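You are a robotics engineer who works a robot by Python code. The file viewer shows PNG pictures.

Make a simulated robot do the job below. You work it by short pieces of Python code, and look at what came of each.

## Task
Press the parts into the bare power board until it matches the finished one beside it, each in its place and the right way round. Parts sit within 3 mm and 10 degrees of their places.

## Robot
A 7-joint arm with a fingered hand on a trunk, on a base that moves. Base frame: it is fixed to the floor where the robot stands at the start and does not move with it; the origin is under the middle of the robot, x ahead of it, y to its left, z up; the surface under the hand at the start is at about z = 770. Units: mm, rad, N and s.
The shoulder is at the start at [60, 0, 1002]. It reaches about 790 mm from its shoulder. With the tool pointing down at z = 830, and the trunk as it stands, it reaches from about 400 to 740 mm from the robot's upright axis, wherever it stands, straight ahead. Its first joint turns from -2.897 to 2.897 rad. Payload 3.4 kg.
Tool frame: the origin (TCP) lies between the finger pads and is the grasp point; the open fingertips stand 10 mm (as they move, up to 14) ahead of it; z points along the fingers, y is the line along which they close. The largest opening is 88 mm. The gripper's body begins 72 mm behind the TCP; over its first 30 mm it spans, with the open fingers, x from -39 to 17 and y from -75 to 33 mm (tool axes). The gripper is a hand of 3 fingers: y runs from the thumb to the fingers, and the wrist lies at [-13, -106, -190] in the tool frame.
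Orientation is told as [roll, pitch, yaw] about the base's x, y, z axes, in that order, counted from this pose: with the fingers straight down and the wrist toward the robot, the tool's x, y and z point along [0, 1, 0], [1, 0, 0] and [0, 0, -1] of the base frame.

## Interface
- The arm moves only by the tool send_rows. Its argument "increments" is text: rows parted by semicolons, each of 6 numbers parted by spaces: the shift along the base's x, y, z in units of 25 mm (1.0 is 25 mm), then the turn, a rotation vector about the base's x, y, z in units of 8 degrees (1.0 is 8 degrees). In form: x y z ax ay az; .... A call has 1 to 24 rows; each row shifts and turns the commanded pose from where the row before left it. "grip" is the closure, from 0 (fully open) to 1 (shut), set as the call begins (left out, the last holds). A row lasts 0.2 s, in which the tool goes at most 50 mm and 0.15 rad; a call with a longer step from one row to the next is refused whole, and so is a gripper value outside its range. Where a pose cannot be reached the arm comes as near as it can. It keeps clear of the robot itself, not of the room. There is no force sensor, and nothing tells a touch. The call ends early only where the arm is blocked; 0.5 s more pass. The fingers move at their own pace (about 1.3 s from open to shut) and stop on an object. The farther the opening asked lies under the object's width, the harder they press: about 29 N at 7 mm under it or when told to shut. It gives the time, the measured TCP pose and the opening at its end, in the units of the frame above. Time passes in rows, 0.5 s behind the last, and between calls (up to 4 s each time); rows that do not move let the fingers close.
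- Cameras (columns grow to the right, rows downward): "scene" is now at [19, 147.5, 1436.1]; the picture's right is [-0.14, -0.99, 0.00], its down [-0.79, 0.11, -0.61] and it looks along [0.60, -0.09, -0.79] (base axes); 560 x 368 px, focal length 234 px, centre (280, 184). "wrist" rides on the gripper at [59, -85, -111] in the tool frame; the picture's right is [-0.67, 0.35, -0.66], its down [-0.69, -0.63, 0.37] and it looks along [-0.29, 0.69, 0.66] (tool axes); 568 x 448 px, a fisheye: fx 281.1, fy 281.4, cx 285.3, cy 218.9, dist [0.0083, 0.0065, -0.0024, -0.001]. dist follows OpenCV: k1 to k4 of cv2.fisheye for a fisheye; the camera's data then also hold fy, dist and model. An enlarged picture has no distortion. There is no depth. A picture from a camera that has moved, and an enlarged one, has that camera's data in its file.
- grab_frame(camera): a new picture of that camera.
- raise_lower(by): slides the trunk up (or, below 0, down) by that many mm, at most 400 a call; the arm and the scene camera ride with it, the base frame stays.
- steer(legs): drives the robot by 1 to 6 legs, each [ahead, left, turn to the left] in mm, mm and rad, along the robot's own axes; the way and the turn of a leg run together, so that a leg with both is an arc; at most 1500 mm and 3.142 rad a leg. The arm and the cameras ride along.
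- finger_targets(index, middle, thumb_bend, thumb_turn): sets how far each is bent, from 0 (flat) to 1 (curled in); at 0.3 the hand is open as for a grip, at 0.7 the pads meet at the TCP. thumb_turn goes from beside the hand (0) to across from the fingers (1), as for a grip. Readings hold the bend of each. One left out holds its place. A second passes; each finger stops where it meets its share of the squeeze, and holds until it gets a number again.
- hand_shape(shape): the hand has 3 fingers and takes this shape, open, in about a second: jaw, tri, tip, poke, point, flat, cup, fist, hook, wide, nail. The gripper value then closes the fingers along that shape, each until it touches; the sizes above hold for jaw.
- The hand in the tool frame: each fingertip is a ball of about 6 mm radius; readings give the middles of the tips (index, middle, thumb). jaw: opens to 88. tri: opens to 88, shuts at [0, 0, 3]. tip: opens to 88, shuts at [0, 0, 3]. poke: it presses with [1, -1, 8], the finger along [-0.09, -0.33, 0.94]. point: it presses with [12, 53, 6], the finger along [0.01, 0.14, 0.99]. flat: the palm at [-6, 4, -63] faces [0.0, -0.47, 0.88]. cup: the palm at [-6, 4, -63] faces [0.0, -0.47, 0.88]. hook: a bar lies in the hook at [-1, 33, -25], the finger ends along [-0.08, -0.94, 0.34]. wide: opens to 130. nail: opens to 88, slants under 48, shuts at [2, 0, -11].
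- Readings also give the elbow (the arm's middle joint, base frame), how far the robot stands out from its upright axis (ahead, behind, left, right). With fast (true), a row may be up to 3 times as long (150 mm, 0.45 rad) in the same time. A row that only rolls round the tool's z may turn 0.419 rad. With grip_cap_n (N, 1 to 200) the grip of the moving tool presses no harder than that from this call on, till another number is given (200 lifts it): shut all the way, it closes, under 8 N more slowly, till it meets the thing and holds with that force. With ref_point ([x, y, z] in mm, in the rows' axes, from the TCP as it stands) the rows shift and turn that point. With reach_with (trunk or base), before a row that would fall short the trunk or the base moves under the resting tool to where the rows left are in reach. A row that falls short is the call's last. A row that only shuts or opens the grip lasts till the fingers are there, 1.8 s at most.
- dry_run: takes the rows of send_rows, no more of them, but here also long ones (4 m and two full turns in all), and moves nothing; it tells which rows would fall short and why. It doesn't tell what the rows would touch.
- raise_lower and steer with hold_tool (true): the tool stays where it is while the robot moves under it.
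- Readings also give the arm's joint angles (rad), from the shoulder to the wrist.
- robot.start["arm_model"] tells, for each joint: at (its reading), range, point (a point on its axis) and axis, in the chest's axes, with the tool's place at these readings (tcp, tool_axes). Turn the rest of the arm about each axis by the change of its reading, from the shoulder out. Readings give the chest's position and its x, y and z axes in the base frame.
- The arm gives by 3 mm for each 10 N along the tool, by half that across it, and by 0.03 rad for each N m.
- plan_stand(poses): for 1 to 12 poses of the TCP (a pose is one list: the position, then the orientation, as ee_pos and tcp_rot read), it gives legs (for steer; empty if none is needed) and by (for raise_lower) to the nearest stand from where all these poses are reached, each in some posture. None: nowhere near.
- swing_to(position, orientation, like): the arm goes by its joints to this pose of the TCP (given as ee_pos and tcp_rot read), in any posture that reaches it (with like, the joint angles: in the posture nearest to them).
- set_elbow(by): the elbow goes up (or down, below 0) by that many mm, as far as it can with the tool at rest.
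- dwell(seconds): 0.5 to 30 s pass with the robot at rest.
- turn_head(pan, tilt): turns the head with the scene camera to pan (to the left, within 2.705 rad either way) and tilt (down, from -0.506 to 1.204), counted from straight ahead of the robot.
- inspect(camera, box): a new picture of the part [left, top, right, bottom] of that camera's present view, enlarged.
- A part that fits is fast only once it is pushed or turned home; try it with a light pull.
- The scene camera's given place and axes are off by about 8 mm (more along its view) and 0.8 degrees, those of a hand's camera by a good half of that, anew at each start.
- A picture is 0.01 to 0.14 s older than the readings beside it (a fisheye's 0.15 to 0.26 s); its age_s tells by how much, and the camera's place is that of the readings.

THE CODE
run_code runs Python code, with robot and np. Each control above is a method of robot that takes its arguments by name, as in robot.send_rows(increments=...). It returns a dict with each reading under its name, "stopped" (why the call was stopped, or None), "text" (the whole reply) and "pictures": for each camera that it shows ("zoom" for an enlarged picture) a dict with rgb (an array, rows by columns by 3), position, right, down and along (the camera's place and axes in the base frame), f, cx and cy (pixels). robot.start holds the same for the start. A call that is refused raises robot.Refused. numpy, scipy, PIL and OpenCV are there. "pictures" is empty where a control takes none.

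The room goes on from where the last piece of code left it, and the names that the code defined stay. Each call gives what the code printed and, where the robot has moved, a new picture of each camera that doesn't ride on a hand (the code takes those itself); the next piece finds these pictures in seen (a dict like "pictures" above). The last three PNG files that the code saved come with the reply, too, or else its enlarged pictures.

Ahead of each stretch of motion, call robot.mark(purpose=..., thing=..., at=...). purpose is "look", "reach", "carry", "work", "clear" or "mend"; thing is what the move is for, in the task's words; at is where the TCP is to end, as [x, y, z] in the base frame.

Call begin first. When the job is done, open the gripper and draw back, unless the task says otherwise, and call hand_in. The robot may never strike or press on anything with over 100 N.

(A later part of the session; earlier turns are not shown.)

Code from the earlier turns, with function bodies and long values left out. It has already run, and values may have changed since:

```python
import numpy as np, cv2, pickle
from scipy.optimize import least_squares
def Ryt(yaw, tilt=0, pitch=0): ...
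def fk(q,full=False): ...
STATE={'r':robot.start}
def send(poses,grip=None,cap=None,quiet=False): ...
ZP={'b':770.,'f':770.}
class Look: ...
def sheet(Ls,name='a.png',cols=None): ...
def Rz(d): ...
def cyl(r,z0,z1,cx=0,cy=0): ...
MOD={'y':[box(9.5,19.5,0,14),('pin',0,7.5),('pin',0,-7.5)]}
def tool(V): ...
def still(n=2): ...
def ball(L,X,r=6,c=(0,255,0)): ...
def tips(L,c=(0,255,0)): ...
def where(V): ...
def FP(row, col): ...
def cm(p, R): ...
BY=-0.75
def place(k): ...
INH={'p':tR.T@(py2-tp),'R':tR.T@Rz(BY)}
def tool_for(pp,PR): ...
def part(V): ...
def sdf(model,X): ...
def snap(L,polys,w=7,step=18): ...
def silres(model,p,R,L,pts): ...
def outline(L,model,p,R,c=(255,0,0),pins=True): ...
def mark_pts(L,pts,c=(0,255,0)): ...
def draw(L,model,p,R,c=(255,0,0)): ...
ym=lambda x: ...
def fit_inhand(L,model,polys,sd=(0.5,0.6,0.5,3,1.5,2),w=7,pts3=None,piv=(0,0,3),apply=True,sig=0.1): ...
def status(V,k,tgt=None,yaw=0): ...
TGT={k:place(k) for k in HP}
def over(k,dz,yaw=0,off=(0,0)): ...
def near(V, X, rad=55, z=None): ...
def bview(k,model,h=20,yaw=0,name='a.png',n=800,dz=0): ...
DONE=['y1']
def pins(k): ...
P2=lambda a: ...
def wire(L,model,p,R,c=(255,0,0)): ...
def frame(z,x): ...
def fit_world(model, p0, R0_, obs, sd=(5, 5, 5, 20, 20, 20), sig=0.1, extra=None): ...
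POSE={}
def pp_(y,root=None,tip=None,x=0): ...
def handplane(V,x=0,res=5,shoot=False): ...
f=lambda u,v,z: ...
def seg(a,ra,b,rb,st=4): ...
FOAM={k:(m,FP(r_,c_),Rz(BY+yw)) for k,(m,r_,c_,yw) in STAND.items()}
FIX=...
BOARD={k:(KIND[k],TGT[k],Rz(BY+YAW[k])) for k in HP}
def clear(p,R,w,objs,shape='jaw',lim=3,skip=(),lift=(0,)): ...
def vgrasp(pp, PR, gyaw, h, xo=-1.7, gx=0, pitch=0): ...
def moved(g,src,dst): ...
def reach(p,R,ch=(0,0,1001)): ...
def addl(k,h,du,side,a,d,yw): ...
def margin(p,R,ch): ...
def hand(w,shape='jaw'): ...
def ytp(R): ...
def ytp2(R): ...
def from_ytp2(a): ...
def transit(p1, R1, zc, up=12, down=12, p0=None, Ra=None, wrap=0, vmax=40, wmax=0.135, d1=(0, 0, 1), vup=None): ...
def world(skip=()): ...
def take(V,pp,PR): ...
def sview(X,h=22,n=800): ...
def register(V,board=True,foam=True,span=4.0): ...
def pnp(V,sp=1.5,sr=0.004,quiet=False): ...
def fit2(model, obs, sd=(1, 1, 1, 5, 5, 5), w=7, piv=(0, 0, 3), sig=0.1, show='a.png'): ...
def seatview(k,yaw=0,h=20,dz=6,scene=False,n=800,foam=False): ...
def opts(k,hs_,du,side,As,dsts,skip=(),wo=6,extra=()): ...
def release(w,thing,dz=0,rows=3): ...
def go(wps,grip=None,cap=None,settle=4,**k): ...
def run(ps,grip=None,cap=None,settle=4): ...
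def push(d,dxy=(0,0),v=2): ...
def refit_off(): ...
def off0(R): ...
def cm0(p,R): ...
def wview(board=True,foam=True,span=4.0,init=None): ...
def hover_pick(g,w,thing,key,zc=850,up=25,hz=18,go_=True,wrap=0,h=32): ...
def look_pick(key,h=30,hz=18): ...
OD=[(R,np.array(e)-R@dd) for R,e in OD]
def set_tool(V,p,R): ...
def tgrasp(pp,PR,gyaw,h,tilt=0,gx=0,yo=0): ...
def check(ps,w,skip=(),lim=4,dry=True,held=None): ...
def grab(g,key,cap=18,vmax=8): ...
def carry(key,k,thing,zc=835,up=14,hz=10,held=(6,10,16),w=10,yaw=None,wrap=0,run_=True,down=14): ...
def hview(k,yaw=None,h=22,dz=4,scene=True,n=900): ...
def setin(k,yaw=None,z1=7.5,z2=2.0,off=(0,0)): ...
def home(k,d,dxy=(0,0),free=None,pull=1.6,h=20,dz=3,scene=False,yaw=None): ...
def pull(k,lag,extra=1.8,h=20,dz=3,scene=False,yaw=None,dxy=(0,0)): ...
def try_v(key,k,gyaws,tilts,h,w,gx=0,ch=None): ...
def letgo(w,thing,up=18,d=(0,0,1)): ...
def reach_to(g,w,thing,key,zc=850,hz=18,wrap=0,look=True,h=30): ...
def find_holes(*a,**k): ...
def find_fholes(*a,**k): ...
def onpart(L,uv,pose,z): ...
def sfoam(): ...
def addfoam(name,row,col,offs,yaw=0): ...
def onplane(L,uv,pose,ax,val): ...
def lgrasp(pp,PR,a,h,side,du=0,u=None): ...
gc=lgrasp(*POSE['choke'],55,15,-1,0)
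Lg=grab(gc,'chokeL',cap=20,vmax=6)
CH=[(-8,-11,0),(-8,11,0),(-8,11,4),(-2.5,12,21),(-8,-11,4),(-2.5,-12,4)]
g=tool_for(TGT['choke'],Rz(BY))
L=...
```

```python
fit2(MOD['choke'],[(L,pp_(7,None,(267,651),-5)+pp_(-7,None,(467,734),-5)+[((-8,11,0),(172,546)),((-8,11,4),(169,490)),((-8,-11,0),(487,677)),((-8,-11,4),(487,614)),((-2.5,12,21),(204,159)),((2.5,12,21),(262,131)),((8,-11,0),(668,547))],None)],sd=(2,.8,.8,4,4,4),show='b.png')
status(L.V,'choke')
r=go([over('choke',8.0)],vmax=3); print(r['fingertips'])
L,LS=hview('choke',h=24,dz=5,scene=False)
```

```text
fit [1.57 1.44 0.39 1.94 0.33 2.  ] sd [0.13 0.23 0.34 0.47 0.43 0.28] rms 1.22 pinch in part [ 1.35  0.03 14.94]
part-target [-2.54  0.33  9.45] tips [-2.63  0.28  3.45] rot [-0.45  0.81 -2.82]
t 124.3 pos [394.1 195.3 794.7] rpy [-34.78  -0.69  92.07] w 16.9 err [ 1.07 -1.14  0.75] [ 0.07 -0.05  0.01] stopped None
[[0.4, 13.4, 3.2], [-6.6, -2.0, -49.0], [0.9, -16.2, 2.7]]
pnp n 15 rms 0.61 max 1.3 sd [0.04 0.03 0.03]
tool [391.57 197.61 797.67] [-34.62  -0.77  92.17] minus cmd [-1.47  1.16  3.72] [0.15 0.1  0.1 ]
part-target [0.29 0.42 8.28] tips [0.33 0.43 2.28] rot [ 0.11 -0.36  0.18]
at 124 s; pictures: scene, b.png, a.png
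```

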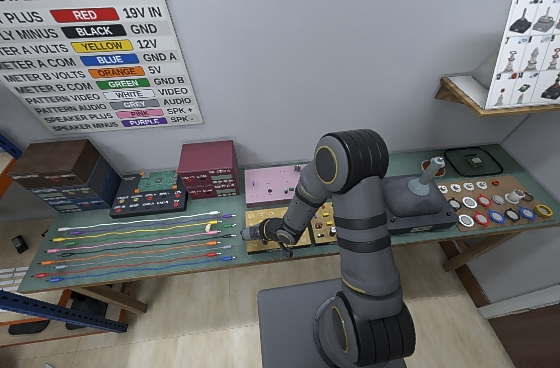

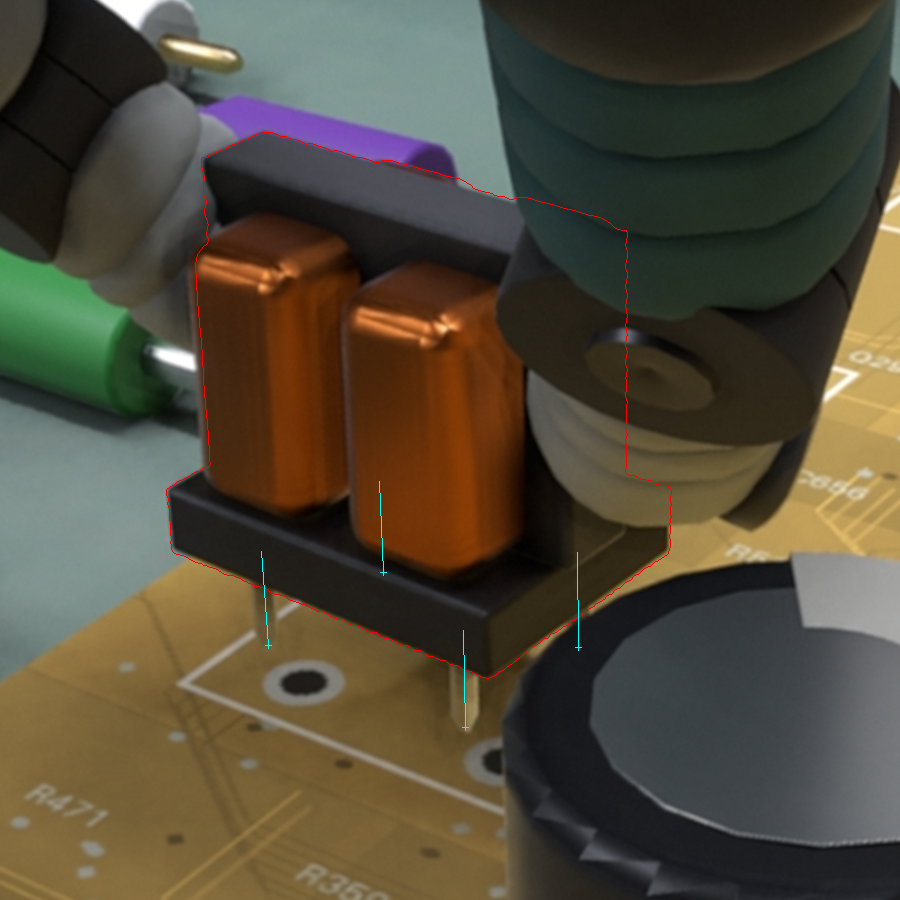

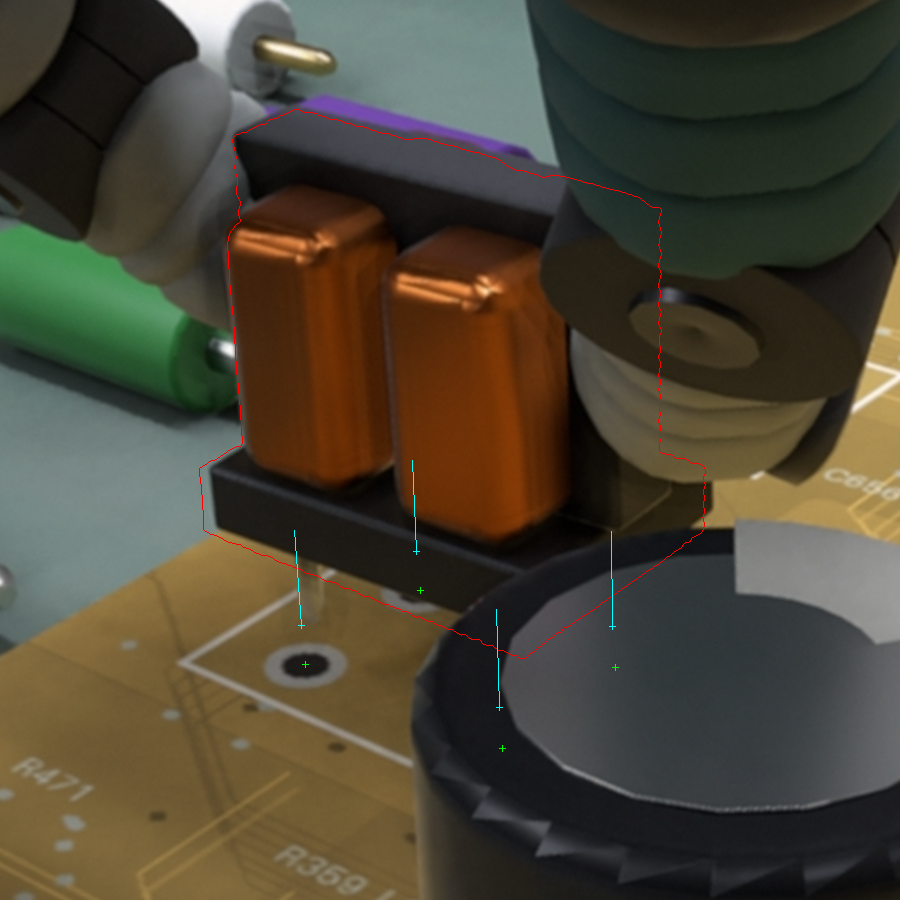

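```python
fit2(MOD['choke'],[(L,pp_(7,None,(317,628),-5)+[((-8,11,0),(215,525)),((-8,11,4),(211,468)),((-2.5,12,21),(234,137)),((2.5,12,21),(295,109)),((8,-11,0),(713,512)),((-2.5,-12,4),(620,530))],[[(230,531),(455,608)],[(310,112),(400,134)]])],sd=(1,.6,.6,3,3,3),show='b.png')
status(L.V,'choke')
```

```text
fit [-0.98  0.46  0.52  0.57  0.5  -2.59] sd [0.12 0.19 0.28 0.63 0.5  0.36] rms 0.75 pinch in part [ 0.26 -0.43 14.78]
part-target [1.28 0.36 8.43] tips [1.28 0.17 2.44] rot [-1.84  0.04  2.01]
at 124 s; pictures: b.png
```

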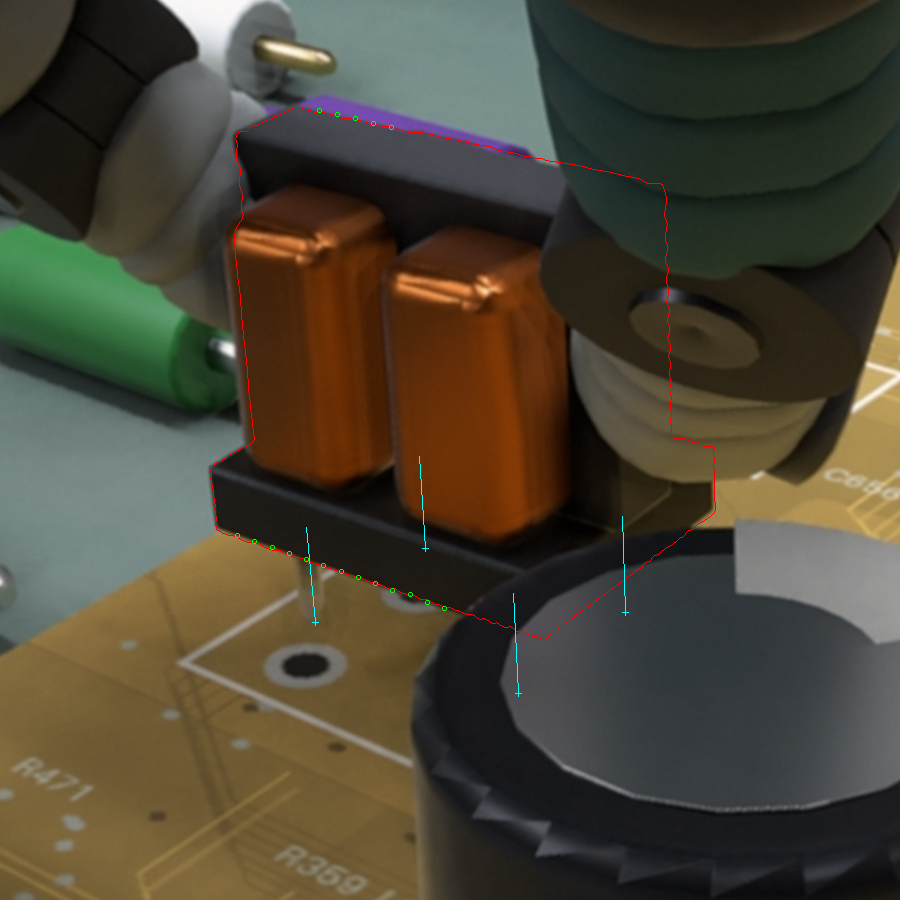

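```python
robot.mark(purpose='work',thing='choke',at=list(tool_for(TGT['choke'],Rz(BY))[0]))
setin('choke',z1=7.2,z2=2.5,off=(0.15,0)); L=seatview('choke',h=22,dz=5)
```

```text
t 126.4 pos [393.9 194.4 789.6] rpy [-35.07  -2.52  90.01] w 16.8 err [ 2.02 -1.17  1.6 ] [ 0.06 -0.26 -0.06] stopped None
[[0.4, 13.4, 3.2], [-6.6, -2.0, -49.0], [0.2, -15.9, 2.2]]
pnp n 14 rms 0.81 max 2.4 sd [0.04 0.03 0.03]
tool [390.67 197.09 792.19] [-34.93  -2.73  90.18] minus cmd [-1.21  1.51  4.19] [ 0.27 -0.12  0.11]
part-target [0.48 0.39 2.97] tips [ 0.5   0.4  -3.03] rot [ 0.12 -0.22  0.  ]
at 126 s; pictures: scene, a.png
```

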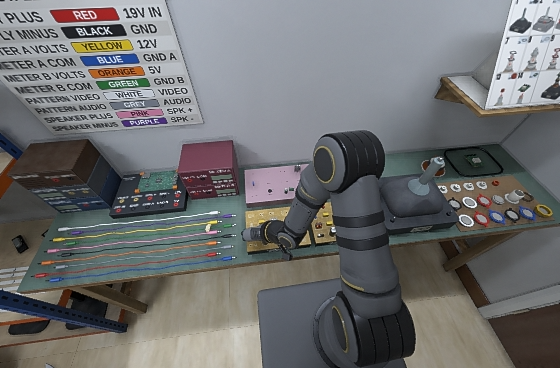

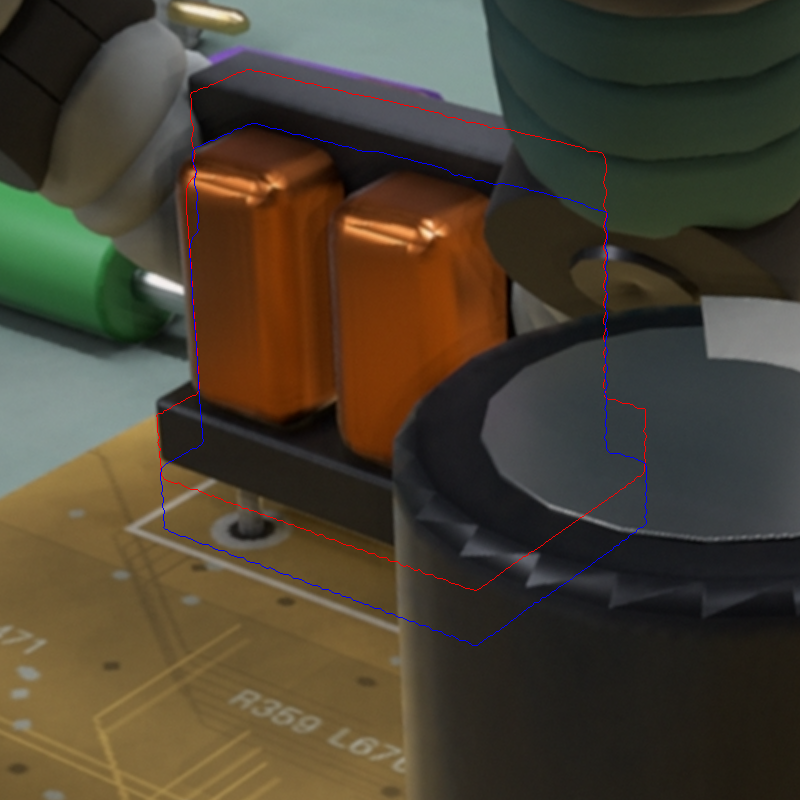

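```python
L,lag=home('choke',8.0,(0,-0.3),free=3.6,h=22,dz=5)
```

```text
t 128.5 pos [394.3 195.5 784.5] rpy [-35.24  -2.69  90.01] w 16.4 err [2.42 0.23 4.5 ] [ 0.23 -0.43 -0.07] stopped None
[[-0.6, 13.9, 3.1], [-6.6, -2.0, -49.0], [-1.7, -15.3, 1.5]]
pnp n 14 rms 0.88 max 2.7 sd [0.04 0.03 0.03]
tool [390.83 197.23 786.26] [-35.09  -2.84  90.15] minus cmd [-1.05  1.96  6.25] [ 0.38 -0.28  0.07]
part-target [ 0.69  0.56 -2.95] tips [ 0.73  0.58 -8.95] rot [ 0.23 -0.39 -0.03]
lag 2.65295578290968
at 129 s; pictures: scene, a.png
```

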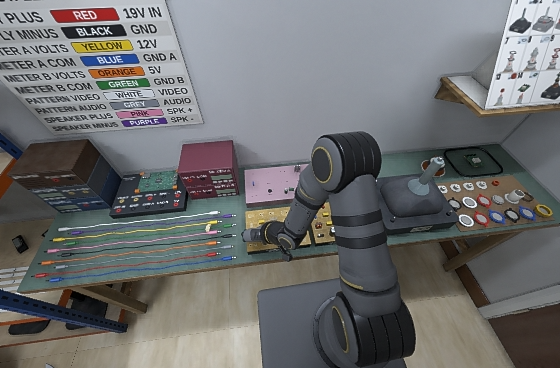

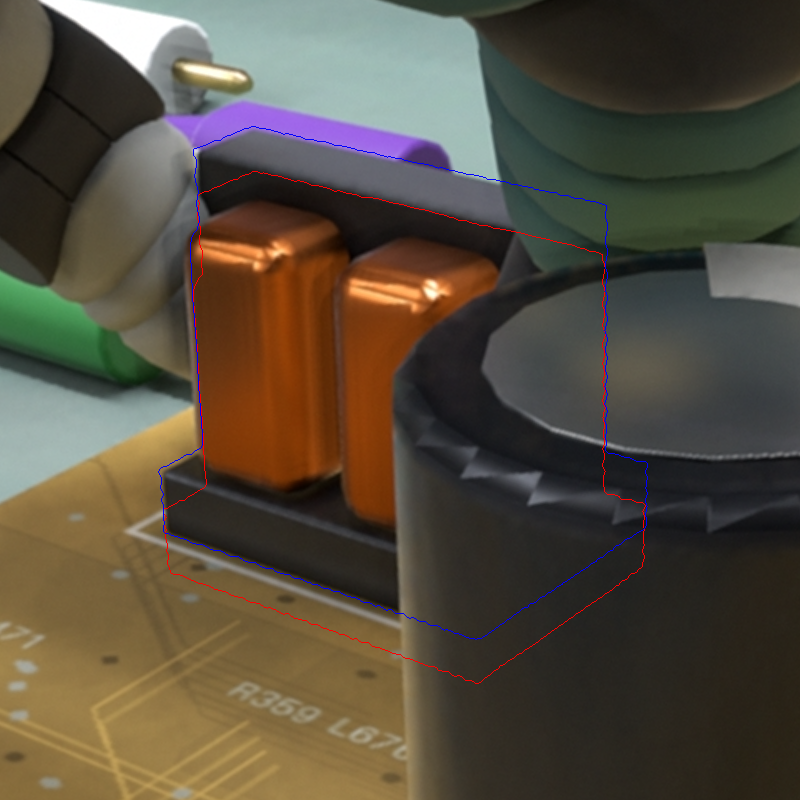

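```python
L=pull('choke',lag+1,h=22,dz=5); DONE.append('choke'); BOARD['choke']=('choke',TGT['choke'],Rz(BY))
MOD['plug']=[cyl(6,0,27),cyl(3.3,27,37)]
FIX['plugY']=('plug',np.array([471.7,324.5,748.]),frame([0,1,0],[1,0,0])); FIX['plugP']=('plug',np.array([430.8,325,748.]),frame([0,1,0],[1,0,0]))
pp,PR=POSE['hdr']
def hdr1(pp,PR):
    t=PR[:,2].copy(); t[2]=0; t/=np.linalg.norm(t); R=Ryt(np.degrees(np.arctan2(t[1],t[0])))
    c=pp+PR@[0,3.0,6.5]; c[2]=pp[2]+2.8
    return c-R@[0.4,0,2.8],R
g1_=hdr1(pp,PR); print(g1_[0],ytp2(g1_[1]),clear(*g1_,22,world(),'tip',4))
```

```text
t 130.2 pos [394.  195.9 786.5] rpy [-34.95  -2.46  90.01] w 16.4 err [ 2.12  0.63 -0.16] [ 0.   -0.15 -0.06] stopped None
[[1.5, 14.3, 4.6], [-6.6, -2.0, -49.0], [1.0, -16.7, 1.6]]
pnp n 14 rms 0.65 max 2.1 sd [0.04 0.03 0.03]
tool [391.25 197.2  788.94] [-34.82  -2.63  90.2 ] minus cmd [-0.63  1.93  2.28] [ 0.17 -0.01  0.14]
part-target [ 1.02  0.47 -0.28] tips [ 1.03  0.47 -6.28] rot [ 0.02 -0.11  0.03]
[448.44 356.99 752.27] [80.09  0.    0.  ] {'hdrL': 3.8, 'table': 0.9, 'plugP': 2.4}
at 130 s; pictures: scene, b.png, a.png
```

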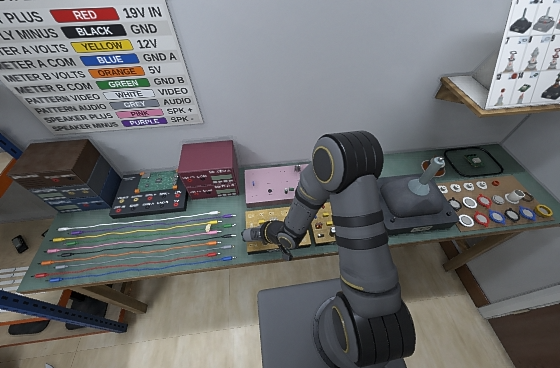

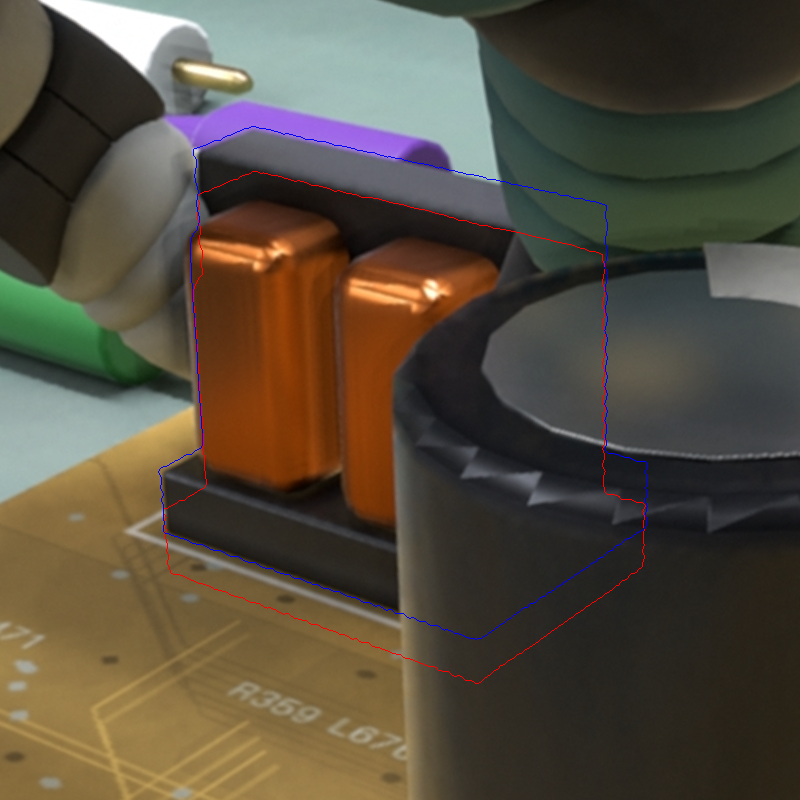

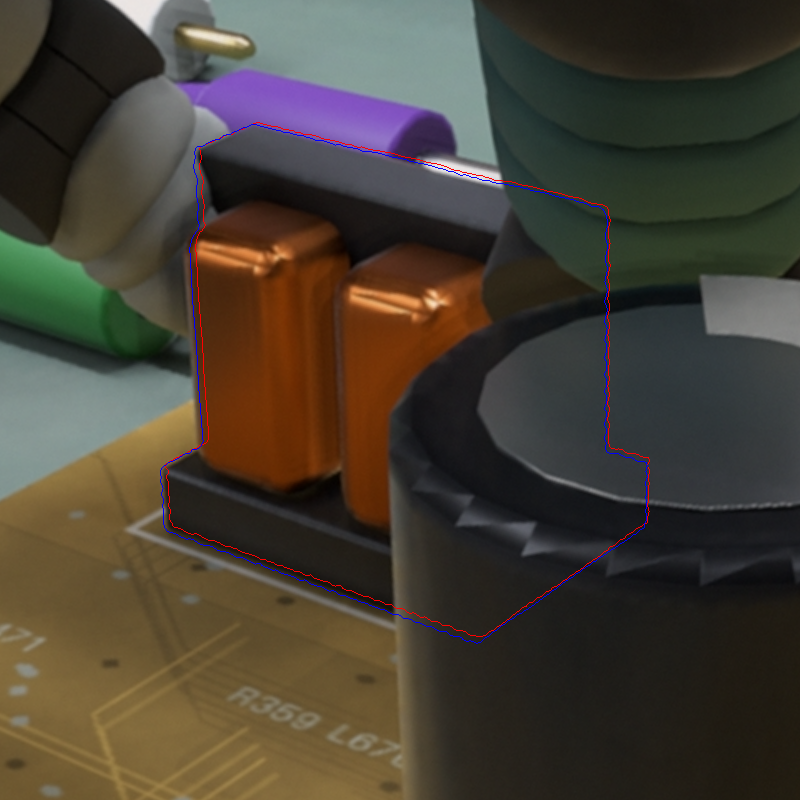

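```python
refit_off()
letgo(28,'choke',20)
L=reach_to(g1_,24,'header','hdrL',zc=815,hz=16,h=32)
LS=sview(g1_[0],32,900); outline(LS,MOD['hdr'],*POSE['hdr'])
tp,tR=tool(L.V)
for t in L.V.tips: ball(LS,tp+tR@t)
sheet([L,LS])
```

```text
delta [-0.31 -0.09 -0.18] c [-0.89  1.53  2.55] rms 0.5966181651396351
at grasp {'table': 0.9, 'plugP': 2.3}
8 rows; near: {}
every row is in reach
t 134.4 pos [452.2 355.  766.3] rpy [ 0.06 -0.06 79.93] w 23.0 err [ 3.17 -0.6   0.75] [ 0.07  0.05 -0.16] stopped None
NO LANDMARKS
tool [448.44 356.99 768.27] [ 0.    0.   80.09] minus cmd [-0.59  1.39  2.72] [ 0.  0. -0.]
pnp n 31 rms 0.12 max 0.3 sd [1.26 1.26 0.34]
at 134 s; pictures: scene, a.png
```

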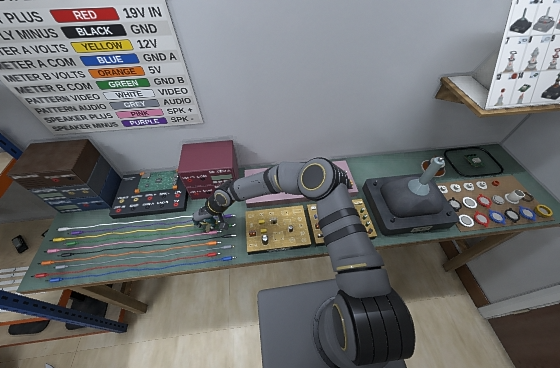

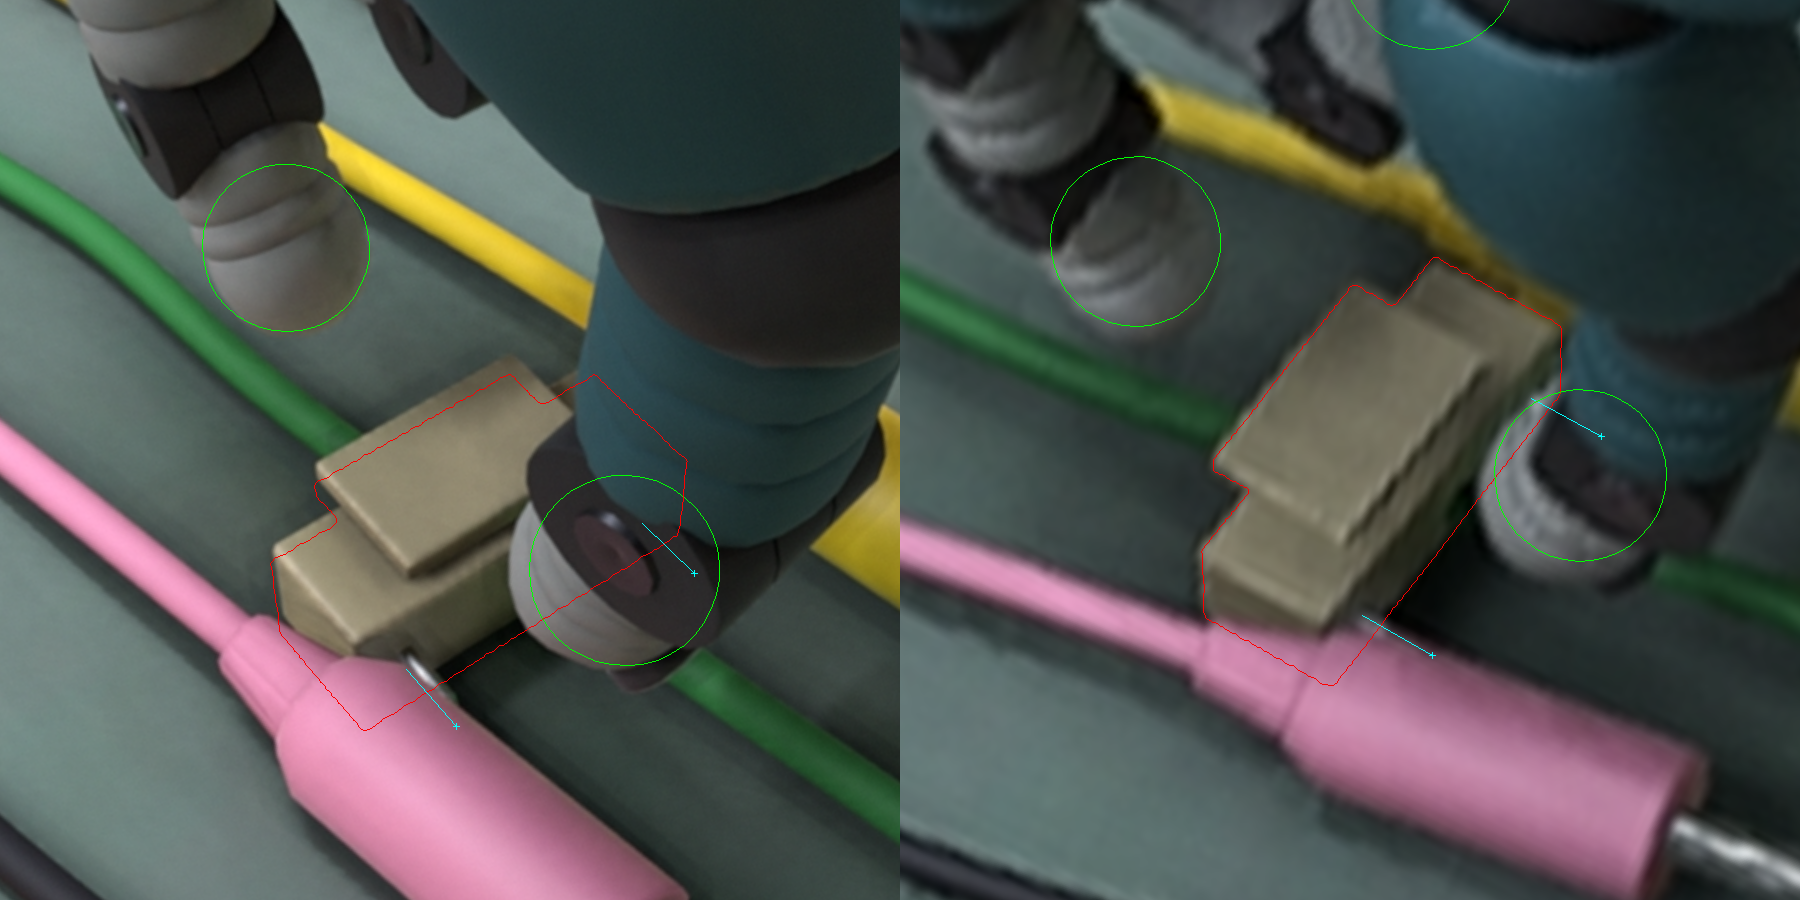

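```python
OD.pop()
def adj_by(L,pose,pairs,sd=(1,1,.8),more=None):
    V=L.V; a0=V.adj.copy(); R,_=V.pose()
    def f(x):
        V.adj=a0.copy(); V.adj[3:]+=R.T@x
        e=[(L.uv(pose[0]+pose[1]@np.array(X,float))[0]-uv)/3 for X,uv in pairs]
        if more: e.append(more())
        return np.r_[np.concatenate(e),x/np.array(sd)]
    s=least_squares(f,np.zeros(3)); f(s.x); print('camera shift',s.x,'rms',np.std(s.fun).round(2))
def tipres():
    tp,tR=tool(L.V); return np.r_[LS.uv(tp+tR@L.V.tips[0])[0]-(236,258),LS.uv(tp+tR@L.V.tips[2])[0]-(668,492)]/8
adj_by(L,POSE['hdr'],[((-6,9,14),(316,462)),((-6,-9,14),(510,356)),((-6,9,2),(410,563)),((-4.5,15,11),(274,546)),((-4.5,15,0),(356,645))],more=tipres)
where(L.V)
go([cm(*g1_)],vmax=5,settle=3); print(STATE['r']['fingertips'])
V=wview(board=False,foam=False,init=tool(L.V)[0]-L.V.cmd[0])
L=Look(V,g1_[0],h=28,n=900); tips(L); outline(L,MOD['hdr'],*POSE['hdr'])
LS=sview(g1_[0],28,900); outline(LS,MOD['hdr'],*POSE['hdr'])
tp,tR=tool(L.V)
for t in L.V.tips: ball(LS,tp+tR@t)
sheet([L,LS])
```

```text
camera shift [-0.71 -0.49 -1.09] rms 0.98
tool [447.72 356.5  767.18] [ 0.    0.   80.09] minus cmd [-1.31  0.9   1.63] [ 0.  0. -0.]
t 136.1 pos [451.7 354.9 750.4] rpy [-0.06 -0.06 79.93] w 23.0 err [ 1.95 -1.19 -0.24] [ 0.05 -0.07 -0.16] stopped None
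[[0.6, 17.4, 2.5], [-7.7, -2.8, -39.1], [-0.4, -19.4, 2.9]]
NO LANDMARKS
tool [448.44 356.99 752.27] [ 0.    0.   80.09] minus cmd [-1.31  0.9   1.63] [-0.  0. -0.]
pnp n 31 rms 0.11 max 0.3 sd [1.26 1.26 0.34]
at 136 s; pictures: scene, a.png
```

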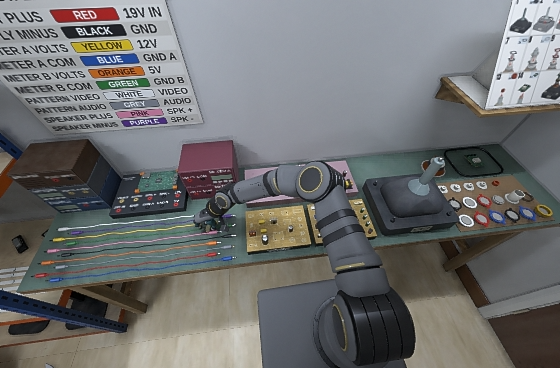

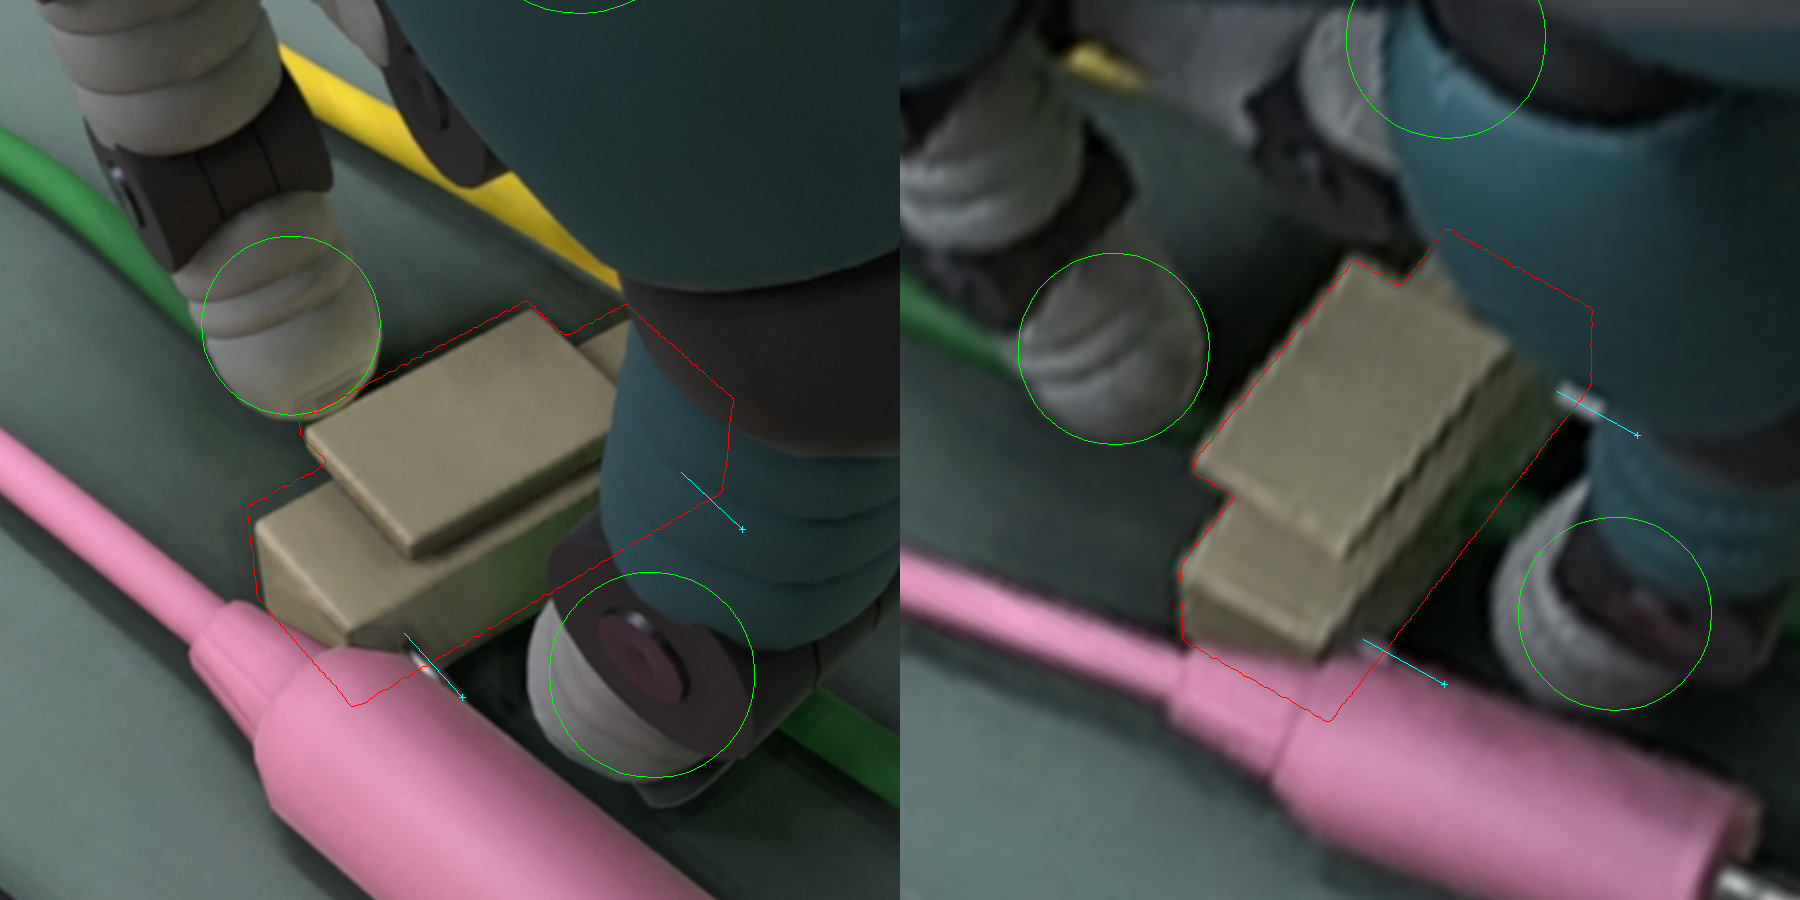

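```python
HC=[(-6,9,14),(-6,-9,14),(-6,9,2),(-4.5,15,11),(-4.5,15,0)]
adj_by(L,POSE['hdr'],list(zip(HC,[(305,430),(530,310),(411,543),(255,523),(346,631)])),sd=(.7,.7,.7)); o_=tool(L.V)[0]-L.V.cmd[0]
send(still(1),grip=1,cap=7,quiet=True); r=send(still(3)); print(r['fingertips'],r['bend'])
V=wview(board=False,foam=False,init=o_); take(V,*POSE['hdr'])
L=Look(V,g1_[0],h=28,n=900); tips(L); outline(L,MOD['hdr'],*POSE['hdr'])
LS=sview(g1_[0],28,900); outline(LS,MOD['hdr'],*POSE['hdr'])
sheet([L,LS])
```

```text
camera shift [0.12 0.39 0.67] rms 0.97
t 138.2 pos [451.7 354.9 750.5] rpy [-0.06 -0.06 79.93] w 7.6 err [ 1.95 -1.19 -0.14] [ 0.05 -0.07 -0.16] stopped None
[[1.1, 9.1, 2.8], [-7.4, -2.6, -47.2], [-0.2, -11.3, 2.7]] [0.67, 0.99, 0.66, 1.0]
NO LANDMARKS
tool [448.56 357.38 752.95] [ 0.    0.   80.09] minus cmd [-1.18  1.29  2.31] [ 0.  0. -0.]
in hand [-2.54 -6.9   6.27]
pnp n 31 rms 0.11 max 0.3 sd [1.26 1.26 0.34]
at 138 s; pictures: scene, a.png
```

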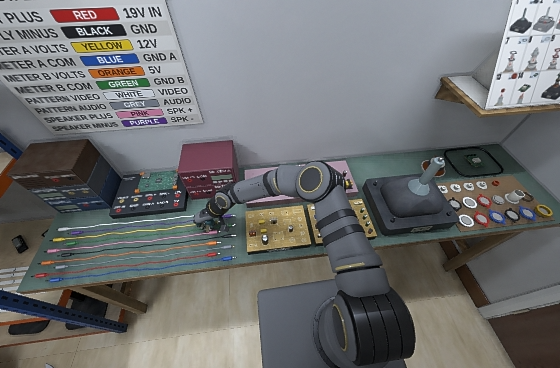

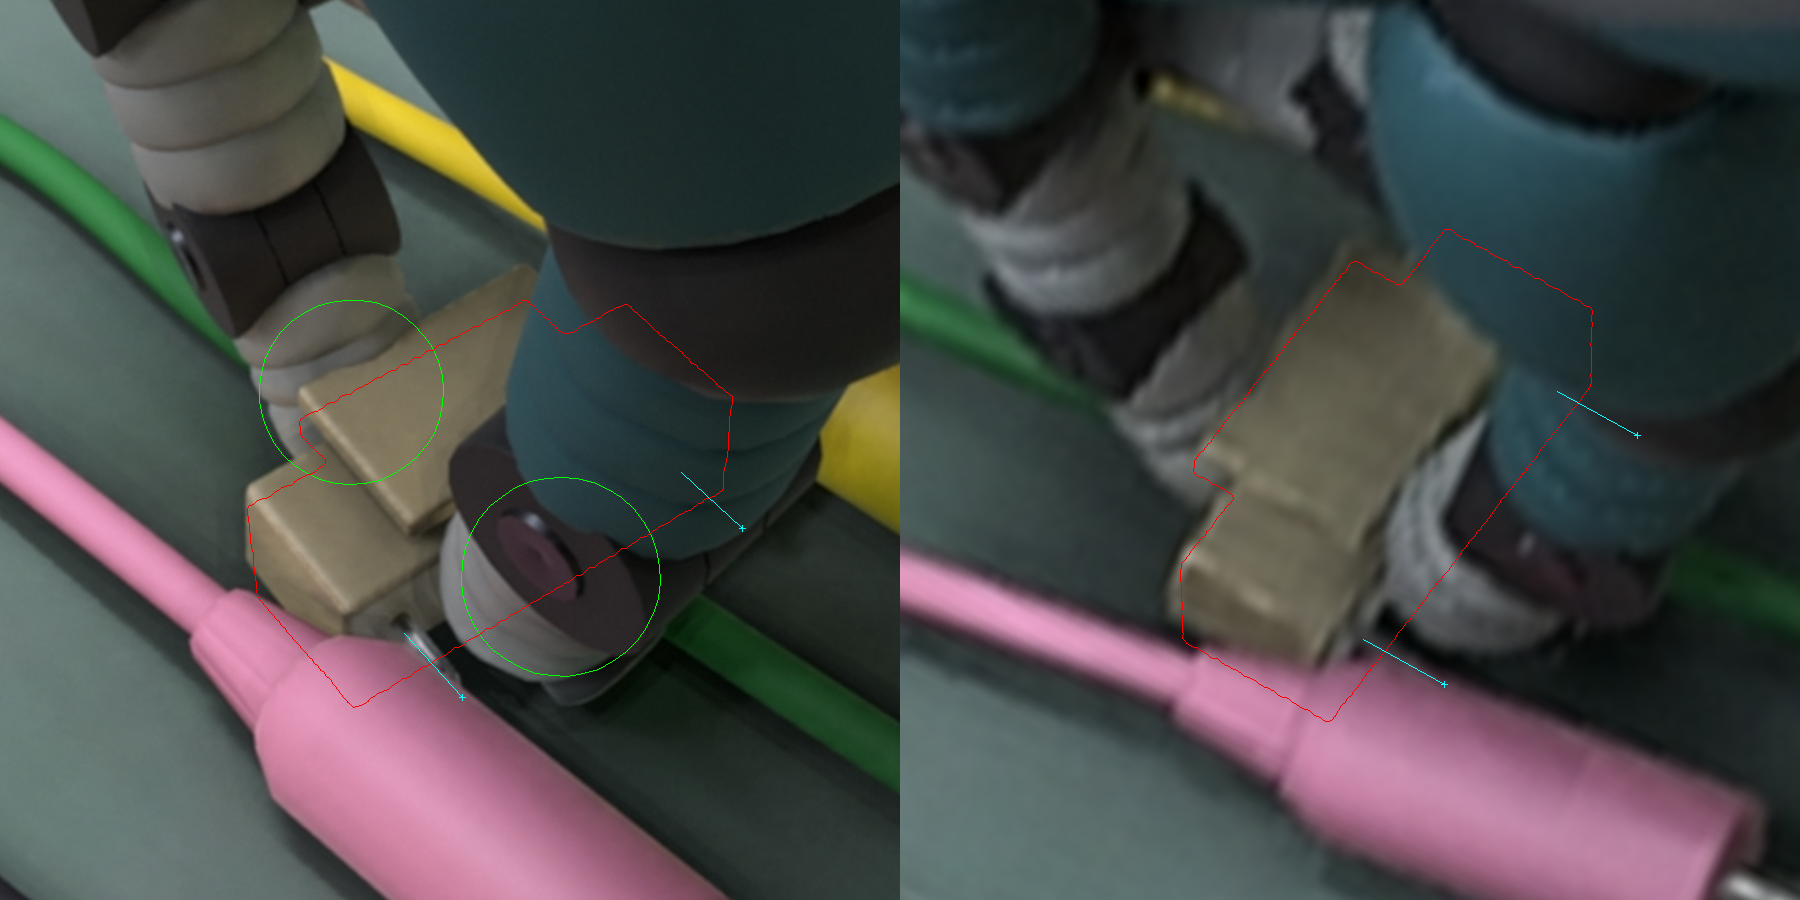

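```python
fit2(MOD['hdr'],[(L,list(zip(HC,[(298,393),(526,264),(408,526),(246,487),(342,608)]))+pp_(11,(405,619),None),None),(LS,[((-6,9,14),(303,447)),((-6,-9,14),(449,243)),((-4.5,15,11),(278,545))],None)],sd=(1,1,1,15,8,8))
dst=(np.array([612,118,ZP['f']+4.5]),frame([0,-1,0],[0,0,-1]))
g=tool_for(*dst); print(g[0],ytp2(g[1]),clear(*g,20,world(['hdrL']),'tip',4))
g2=lgrasp(*dst,50,7,-1,1.8); print('second',clear(*g2,39,world(['hdrL']),'tip',4)); g3=moved(g2,dst,BOARD['hdr'][1:]); print(ytp2(g3[1]),margin(*g3,STATE['r']['chest position'])[:2],clear(*g3,35,world(['hdrL']),'tip',4))
ps=transit(*cm0(g[0]+[0,0,6],g[1]),850,up=25,down=14,vup=4); check(ps,8,['hdrL'],held=(5,15,14),lim=3)
```

```text
fit [-0.09  0.15 -1.93 -5.32 -2.32  0.13] sd [0.18 0.26 0.37 1.16 0.86 0.46] rms 1.02 pinch in part [-1.31  2.74  6.57]
[614.69 111.15 785.68] [-89.89   5.34   0.98] {'foam': -2.1}
second {'foam': -0.4}
[ 89.25   0.   -40.  ] (np.float64(0.0004981996123238457), np.float64(0.40440152223208514)) {'board': 0.5}
28 rows; near: {'held-plugY': (0, 0.1), 'held-plugP': (0, -1.7)}
would fall short: row 23, 24 (row 23: the arm is stretched; short by 16.0 mm and 0.017 rad; the last pose is in reach with the trunk moved by -100.0 mm; with reach_with the robot looks for a place from which the rows are in reach)
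at 138 s; pictures: scene, a.png
```

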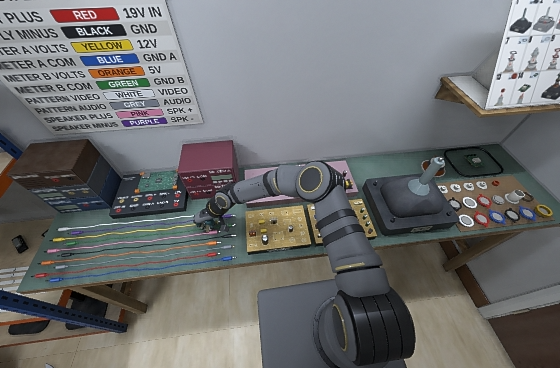

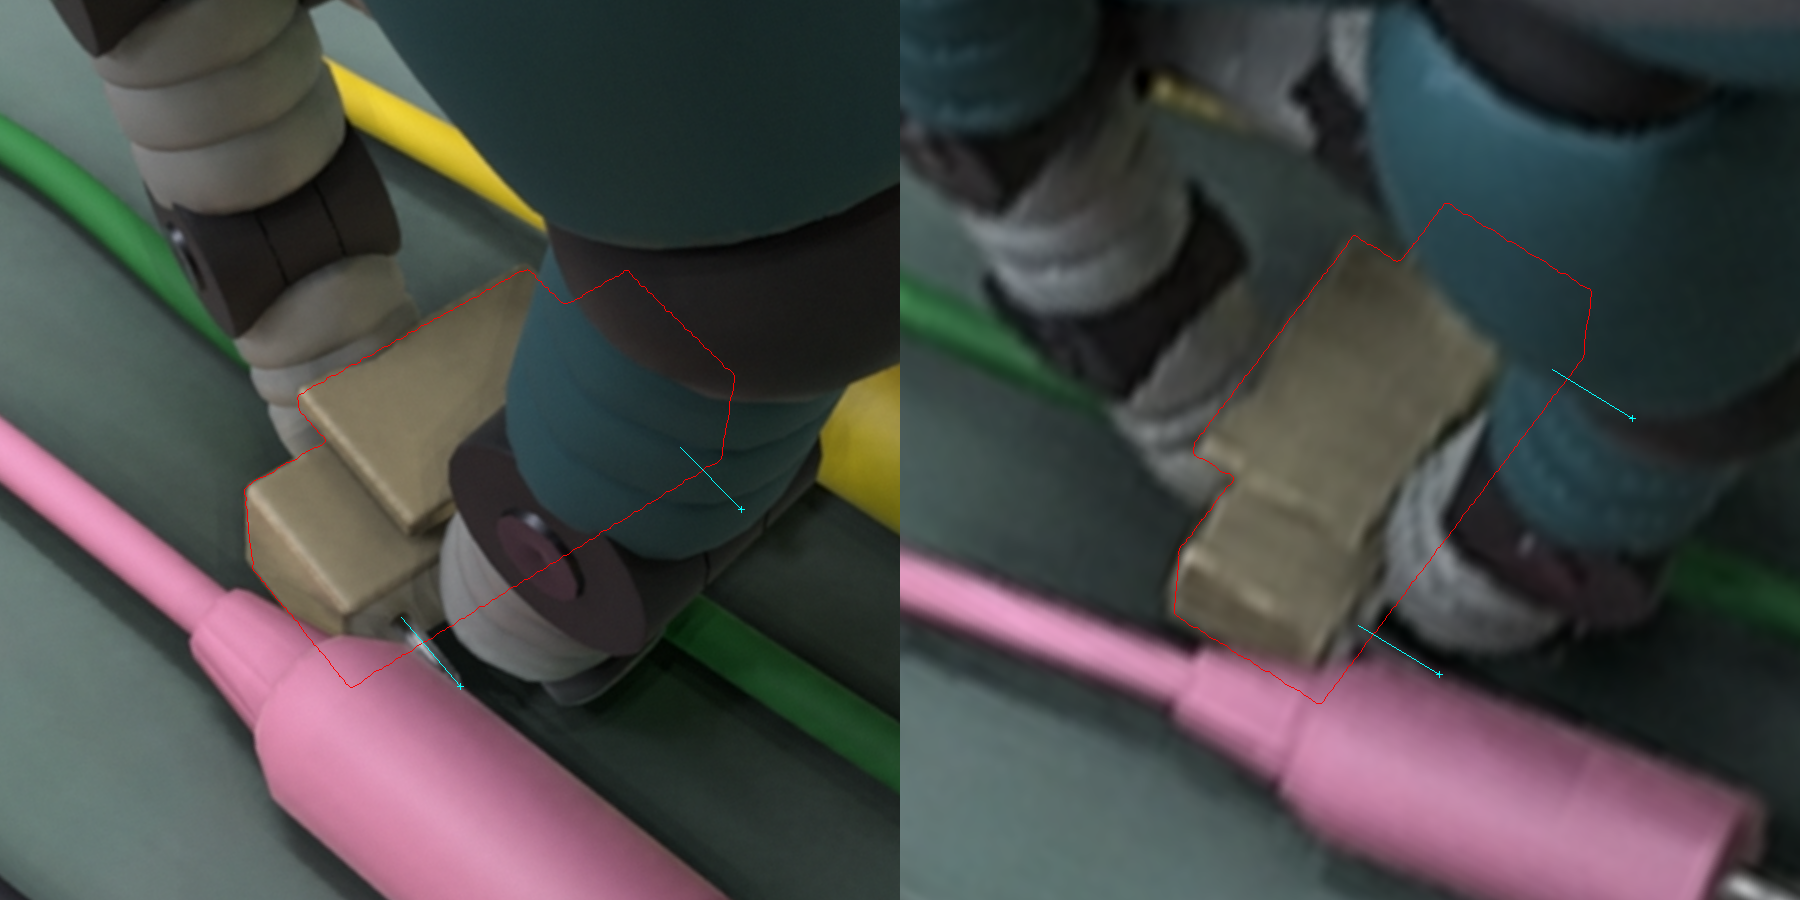

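```python
th=np.radians(-55); dst=(np.array([603,122,ZP['f']+4.5]),frame([np.cos(th),np.sin(th),0],[0,0,-1]))
g=tool_for(*dst); g=(g[0]+[0,0,2.4],g[1]); print(g[0],ytp2(g[1]),clear(*g,22,world(['hdrL']),'tip',4))
g2=lgrasp(*dst,50,7,-1,1.8); print('second',ytp2(g2[1]),margin(*g2,STATE['r']['chest position'])[:2],clear(*g2,39,world(['hdrL']),'tip',4))
ps=transit(*cm0(g[0]+[0,0,5],g[1]),850,up=25,down=14,vup=4)
if check(ps,8,['hdrL'],held=(5,15,14),lim=3):
    robot.mark(purpose='carry',thing='header',at=list(g[0])); r=run(ps); print(r['fingertips'])
    V=wview(); pp,PR=part(V); L=Look(V,pp,h=28,n=900); outline(L,MOD['hdr'],pp,PR); tips(L); sheet([L])
```

```text
[609.14 117.93 788.08] [-54.89   5.34   0.98] {'foam': 0.2}
second [35.  0. 50.] (np.float64(7.4806103136760225), np.float64(0.2059312915121152)) {'foam': -0.4}
23 rows; near: {'held-plugY': (0, 0.1), 'held-plugP': (0, -1.7)}
every row is in reach
t 143.9 pos [612.  115.6 791.2] rpy [  1.03   5.16 -54.66] w 7.9 err [ 1.68 -0.92  0.85] [-0.12 -0.14  0.22] stopped None
[[1.1, 9.1, 2.8], [-6.6, -2.0, -48.4], [-0.2, -11.3, 2.7]]
pnp n 25 rms 0.50 max 2.2 sd [0.04 0.04 0.03]
tool [609.81 118.24 792.47] [  1.08   5.03 -54.62] minus cmd [-0.51  1.72  2.11] [-0.19 -0.26  0.26]
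at 144 s; pictures: scene, a.png
```

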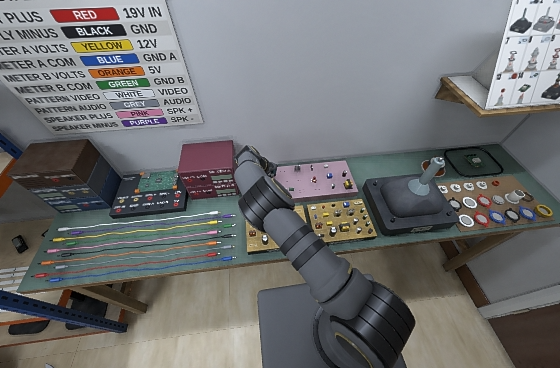

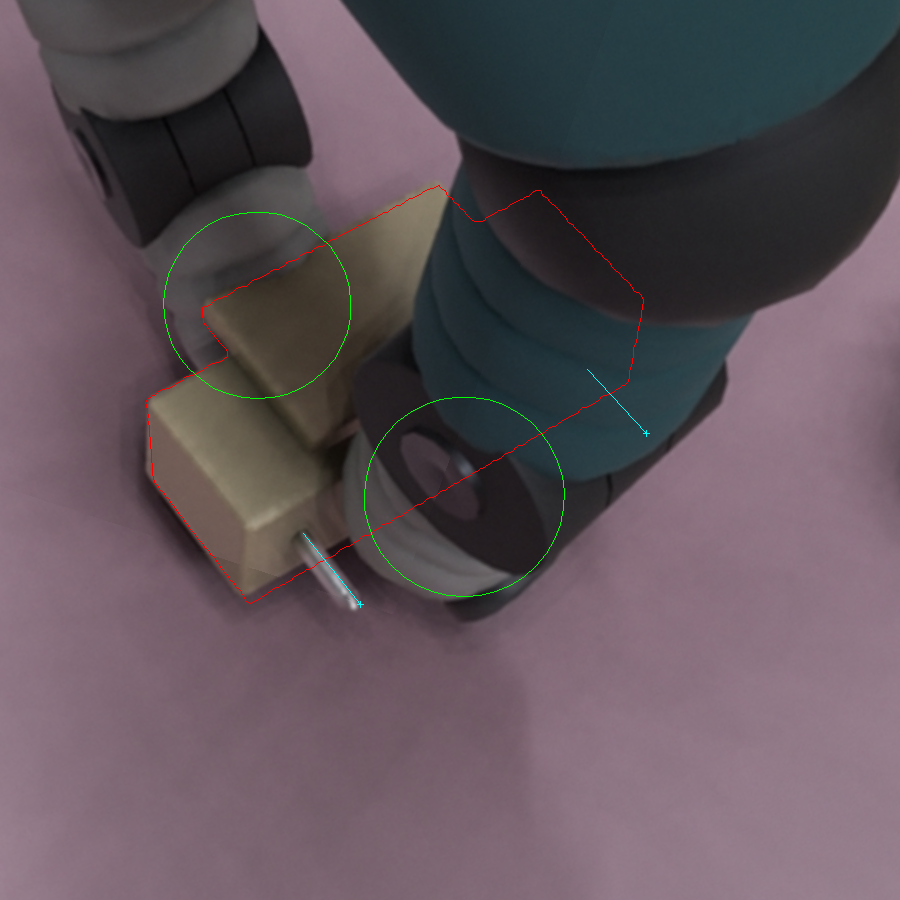

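```python
ch=STATE['r']['chest position']; print(ch)
for x,y,a in ((603,122,-55),(603,122,-65),(600,128,-65),(600,135,-70),(600,122,-72)):
    th=np.radians(a); dst=(np.array([x,y,ZP['f']+4.5]),frame([np.cos(th),np.sin(th),0],[0,0,-1]))
    g=tool_for(*dst); g=(g[0]+[0,0,2.4],g[1]); g2=lgrasp(*dst,50,7,-1,1.8)
    print(x,y,a,np.round(margin(*cm0(*g),ch)[:2],2),np.round(margin(*cm0(*g2),ch)[:2],2),fk(margin(*cm0(*g2),ch)[2])[0].round(),margin(*cm0(*g2),ch)[2][3].round(2),clear(*g2,39,world(['hdrL']),'tip',4))
```

```text
[-0.3, 2.1, 1081.8]
603 122 -55 [0.   0.88] [8.75 0.21] [ 603.  112. -297.] 0.24 {'foam': -0.4}
603 122 -65 [0.   0.82] [0.   0.56] [ 608.  110. -300.] 0.79 {'foam': -0.4}
600 128 -65 [0.   0.82] [0.   0.58] [ 605.  116. -300.] 0.83 {'ntcL': 3.7, 'foam': -0.4}
600 135 -70 [0.   0.77] [0.   0.67] [ 604.  123. -300.] 1.01 {'ntcL': 0.9, 'foam': -0.4}
600 122 -72 [0.   0.78] [0.   0.69] [ 604.  110. -300.] 1.05 {'ntcL': 2.1, 'foam': -0.4}
at 144 s; pictures: none, as the robot has not moved
```

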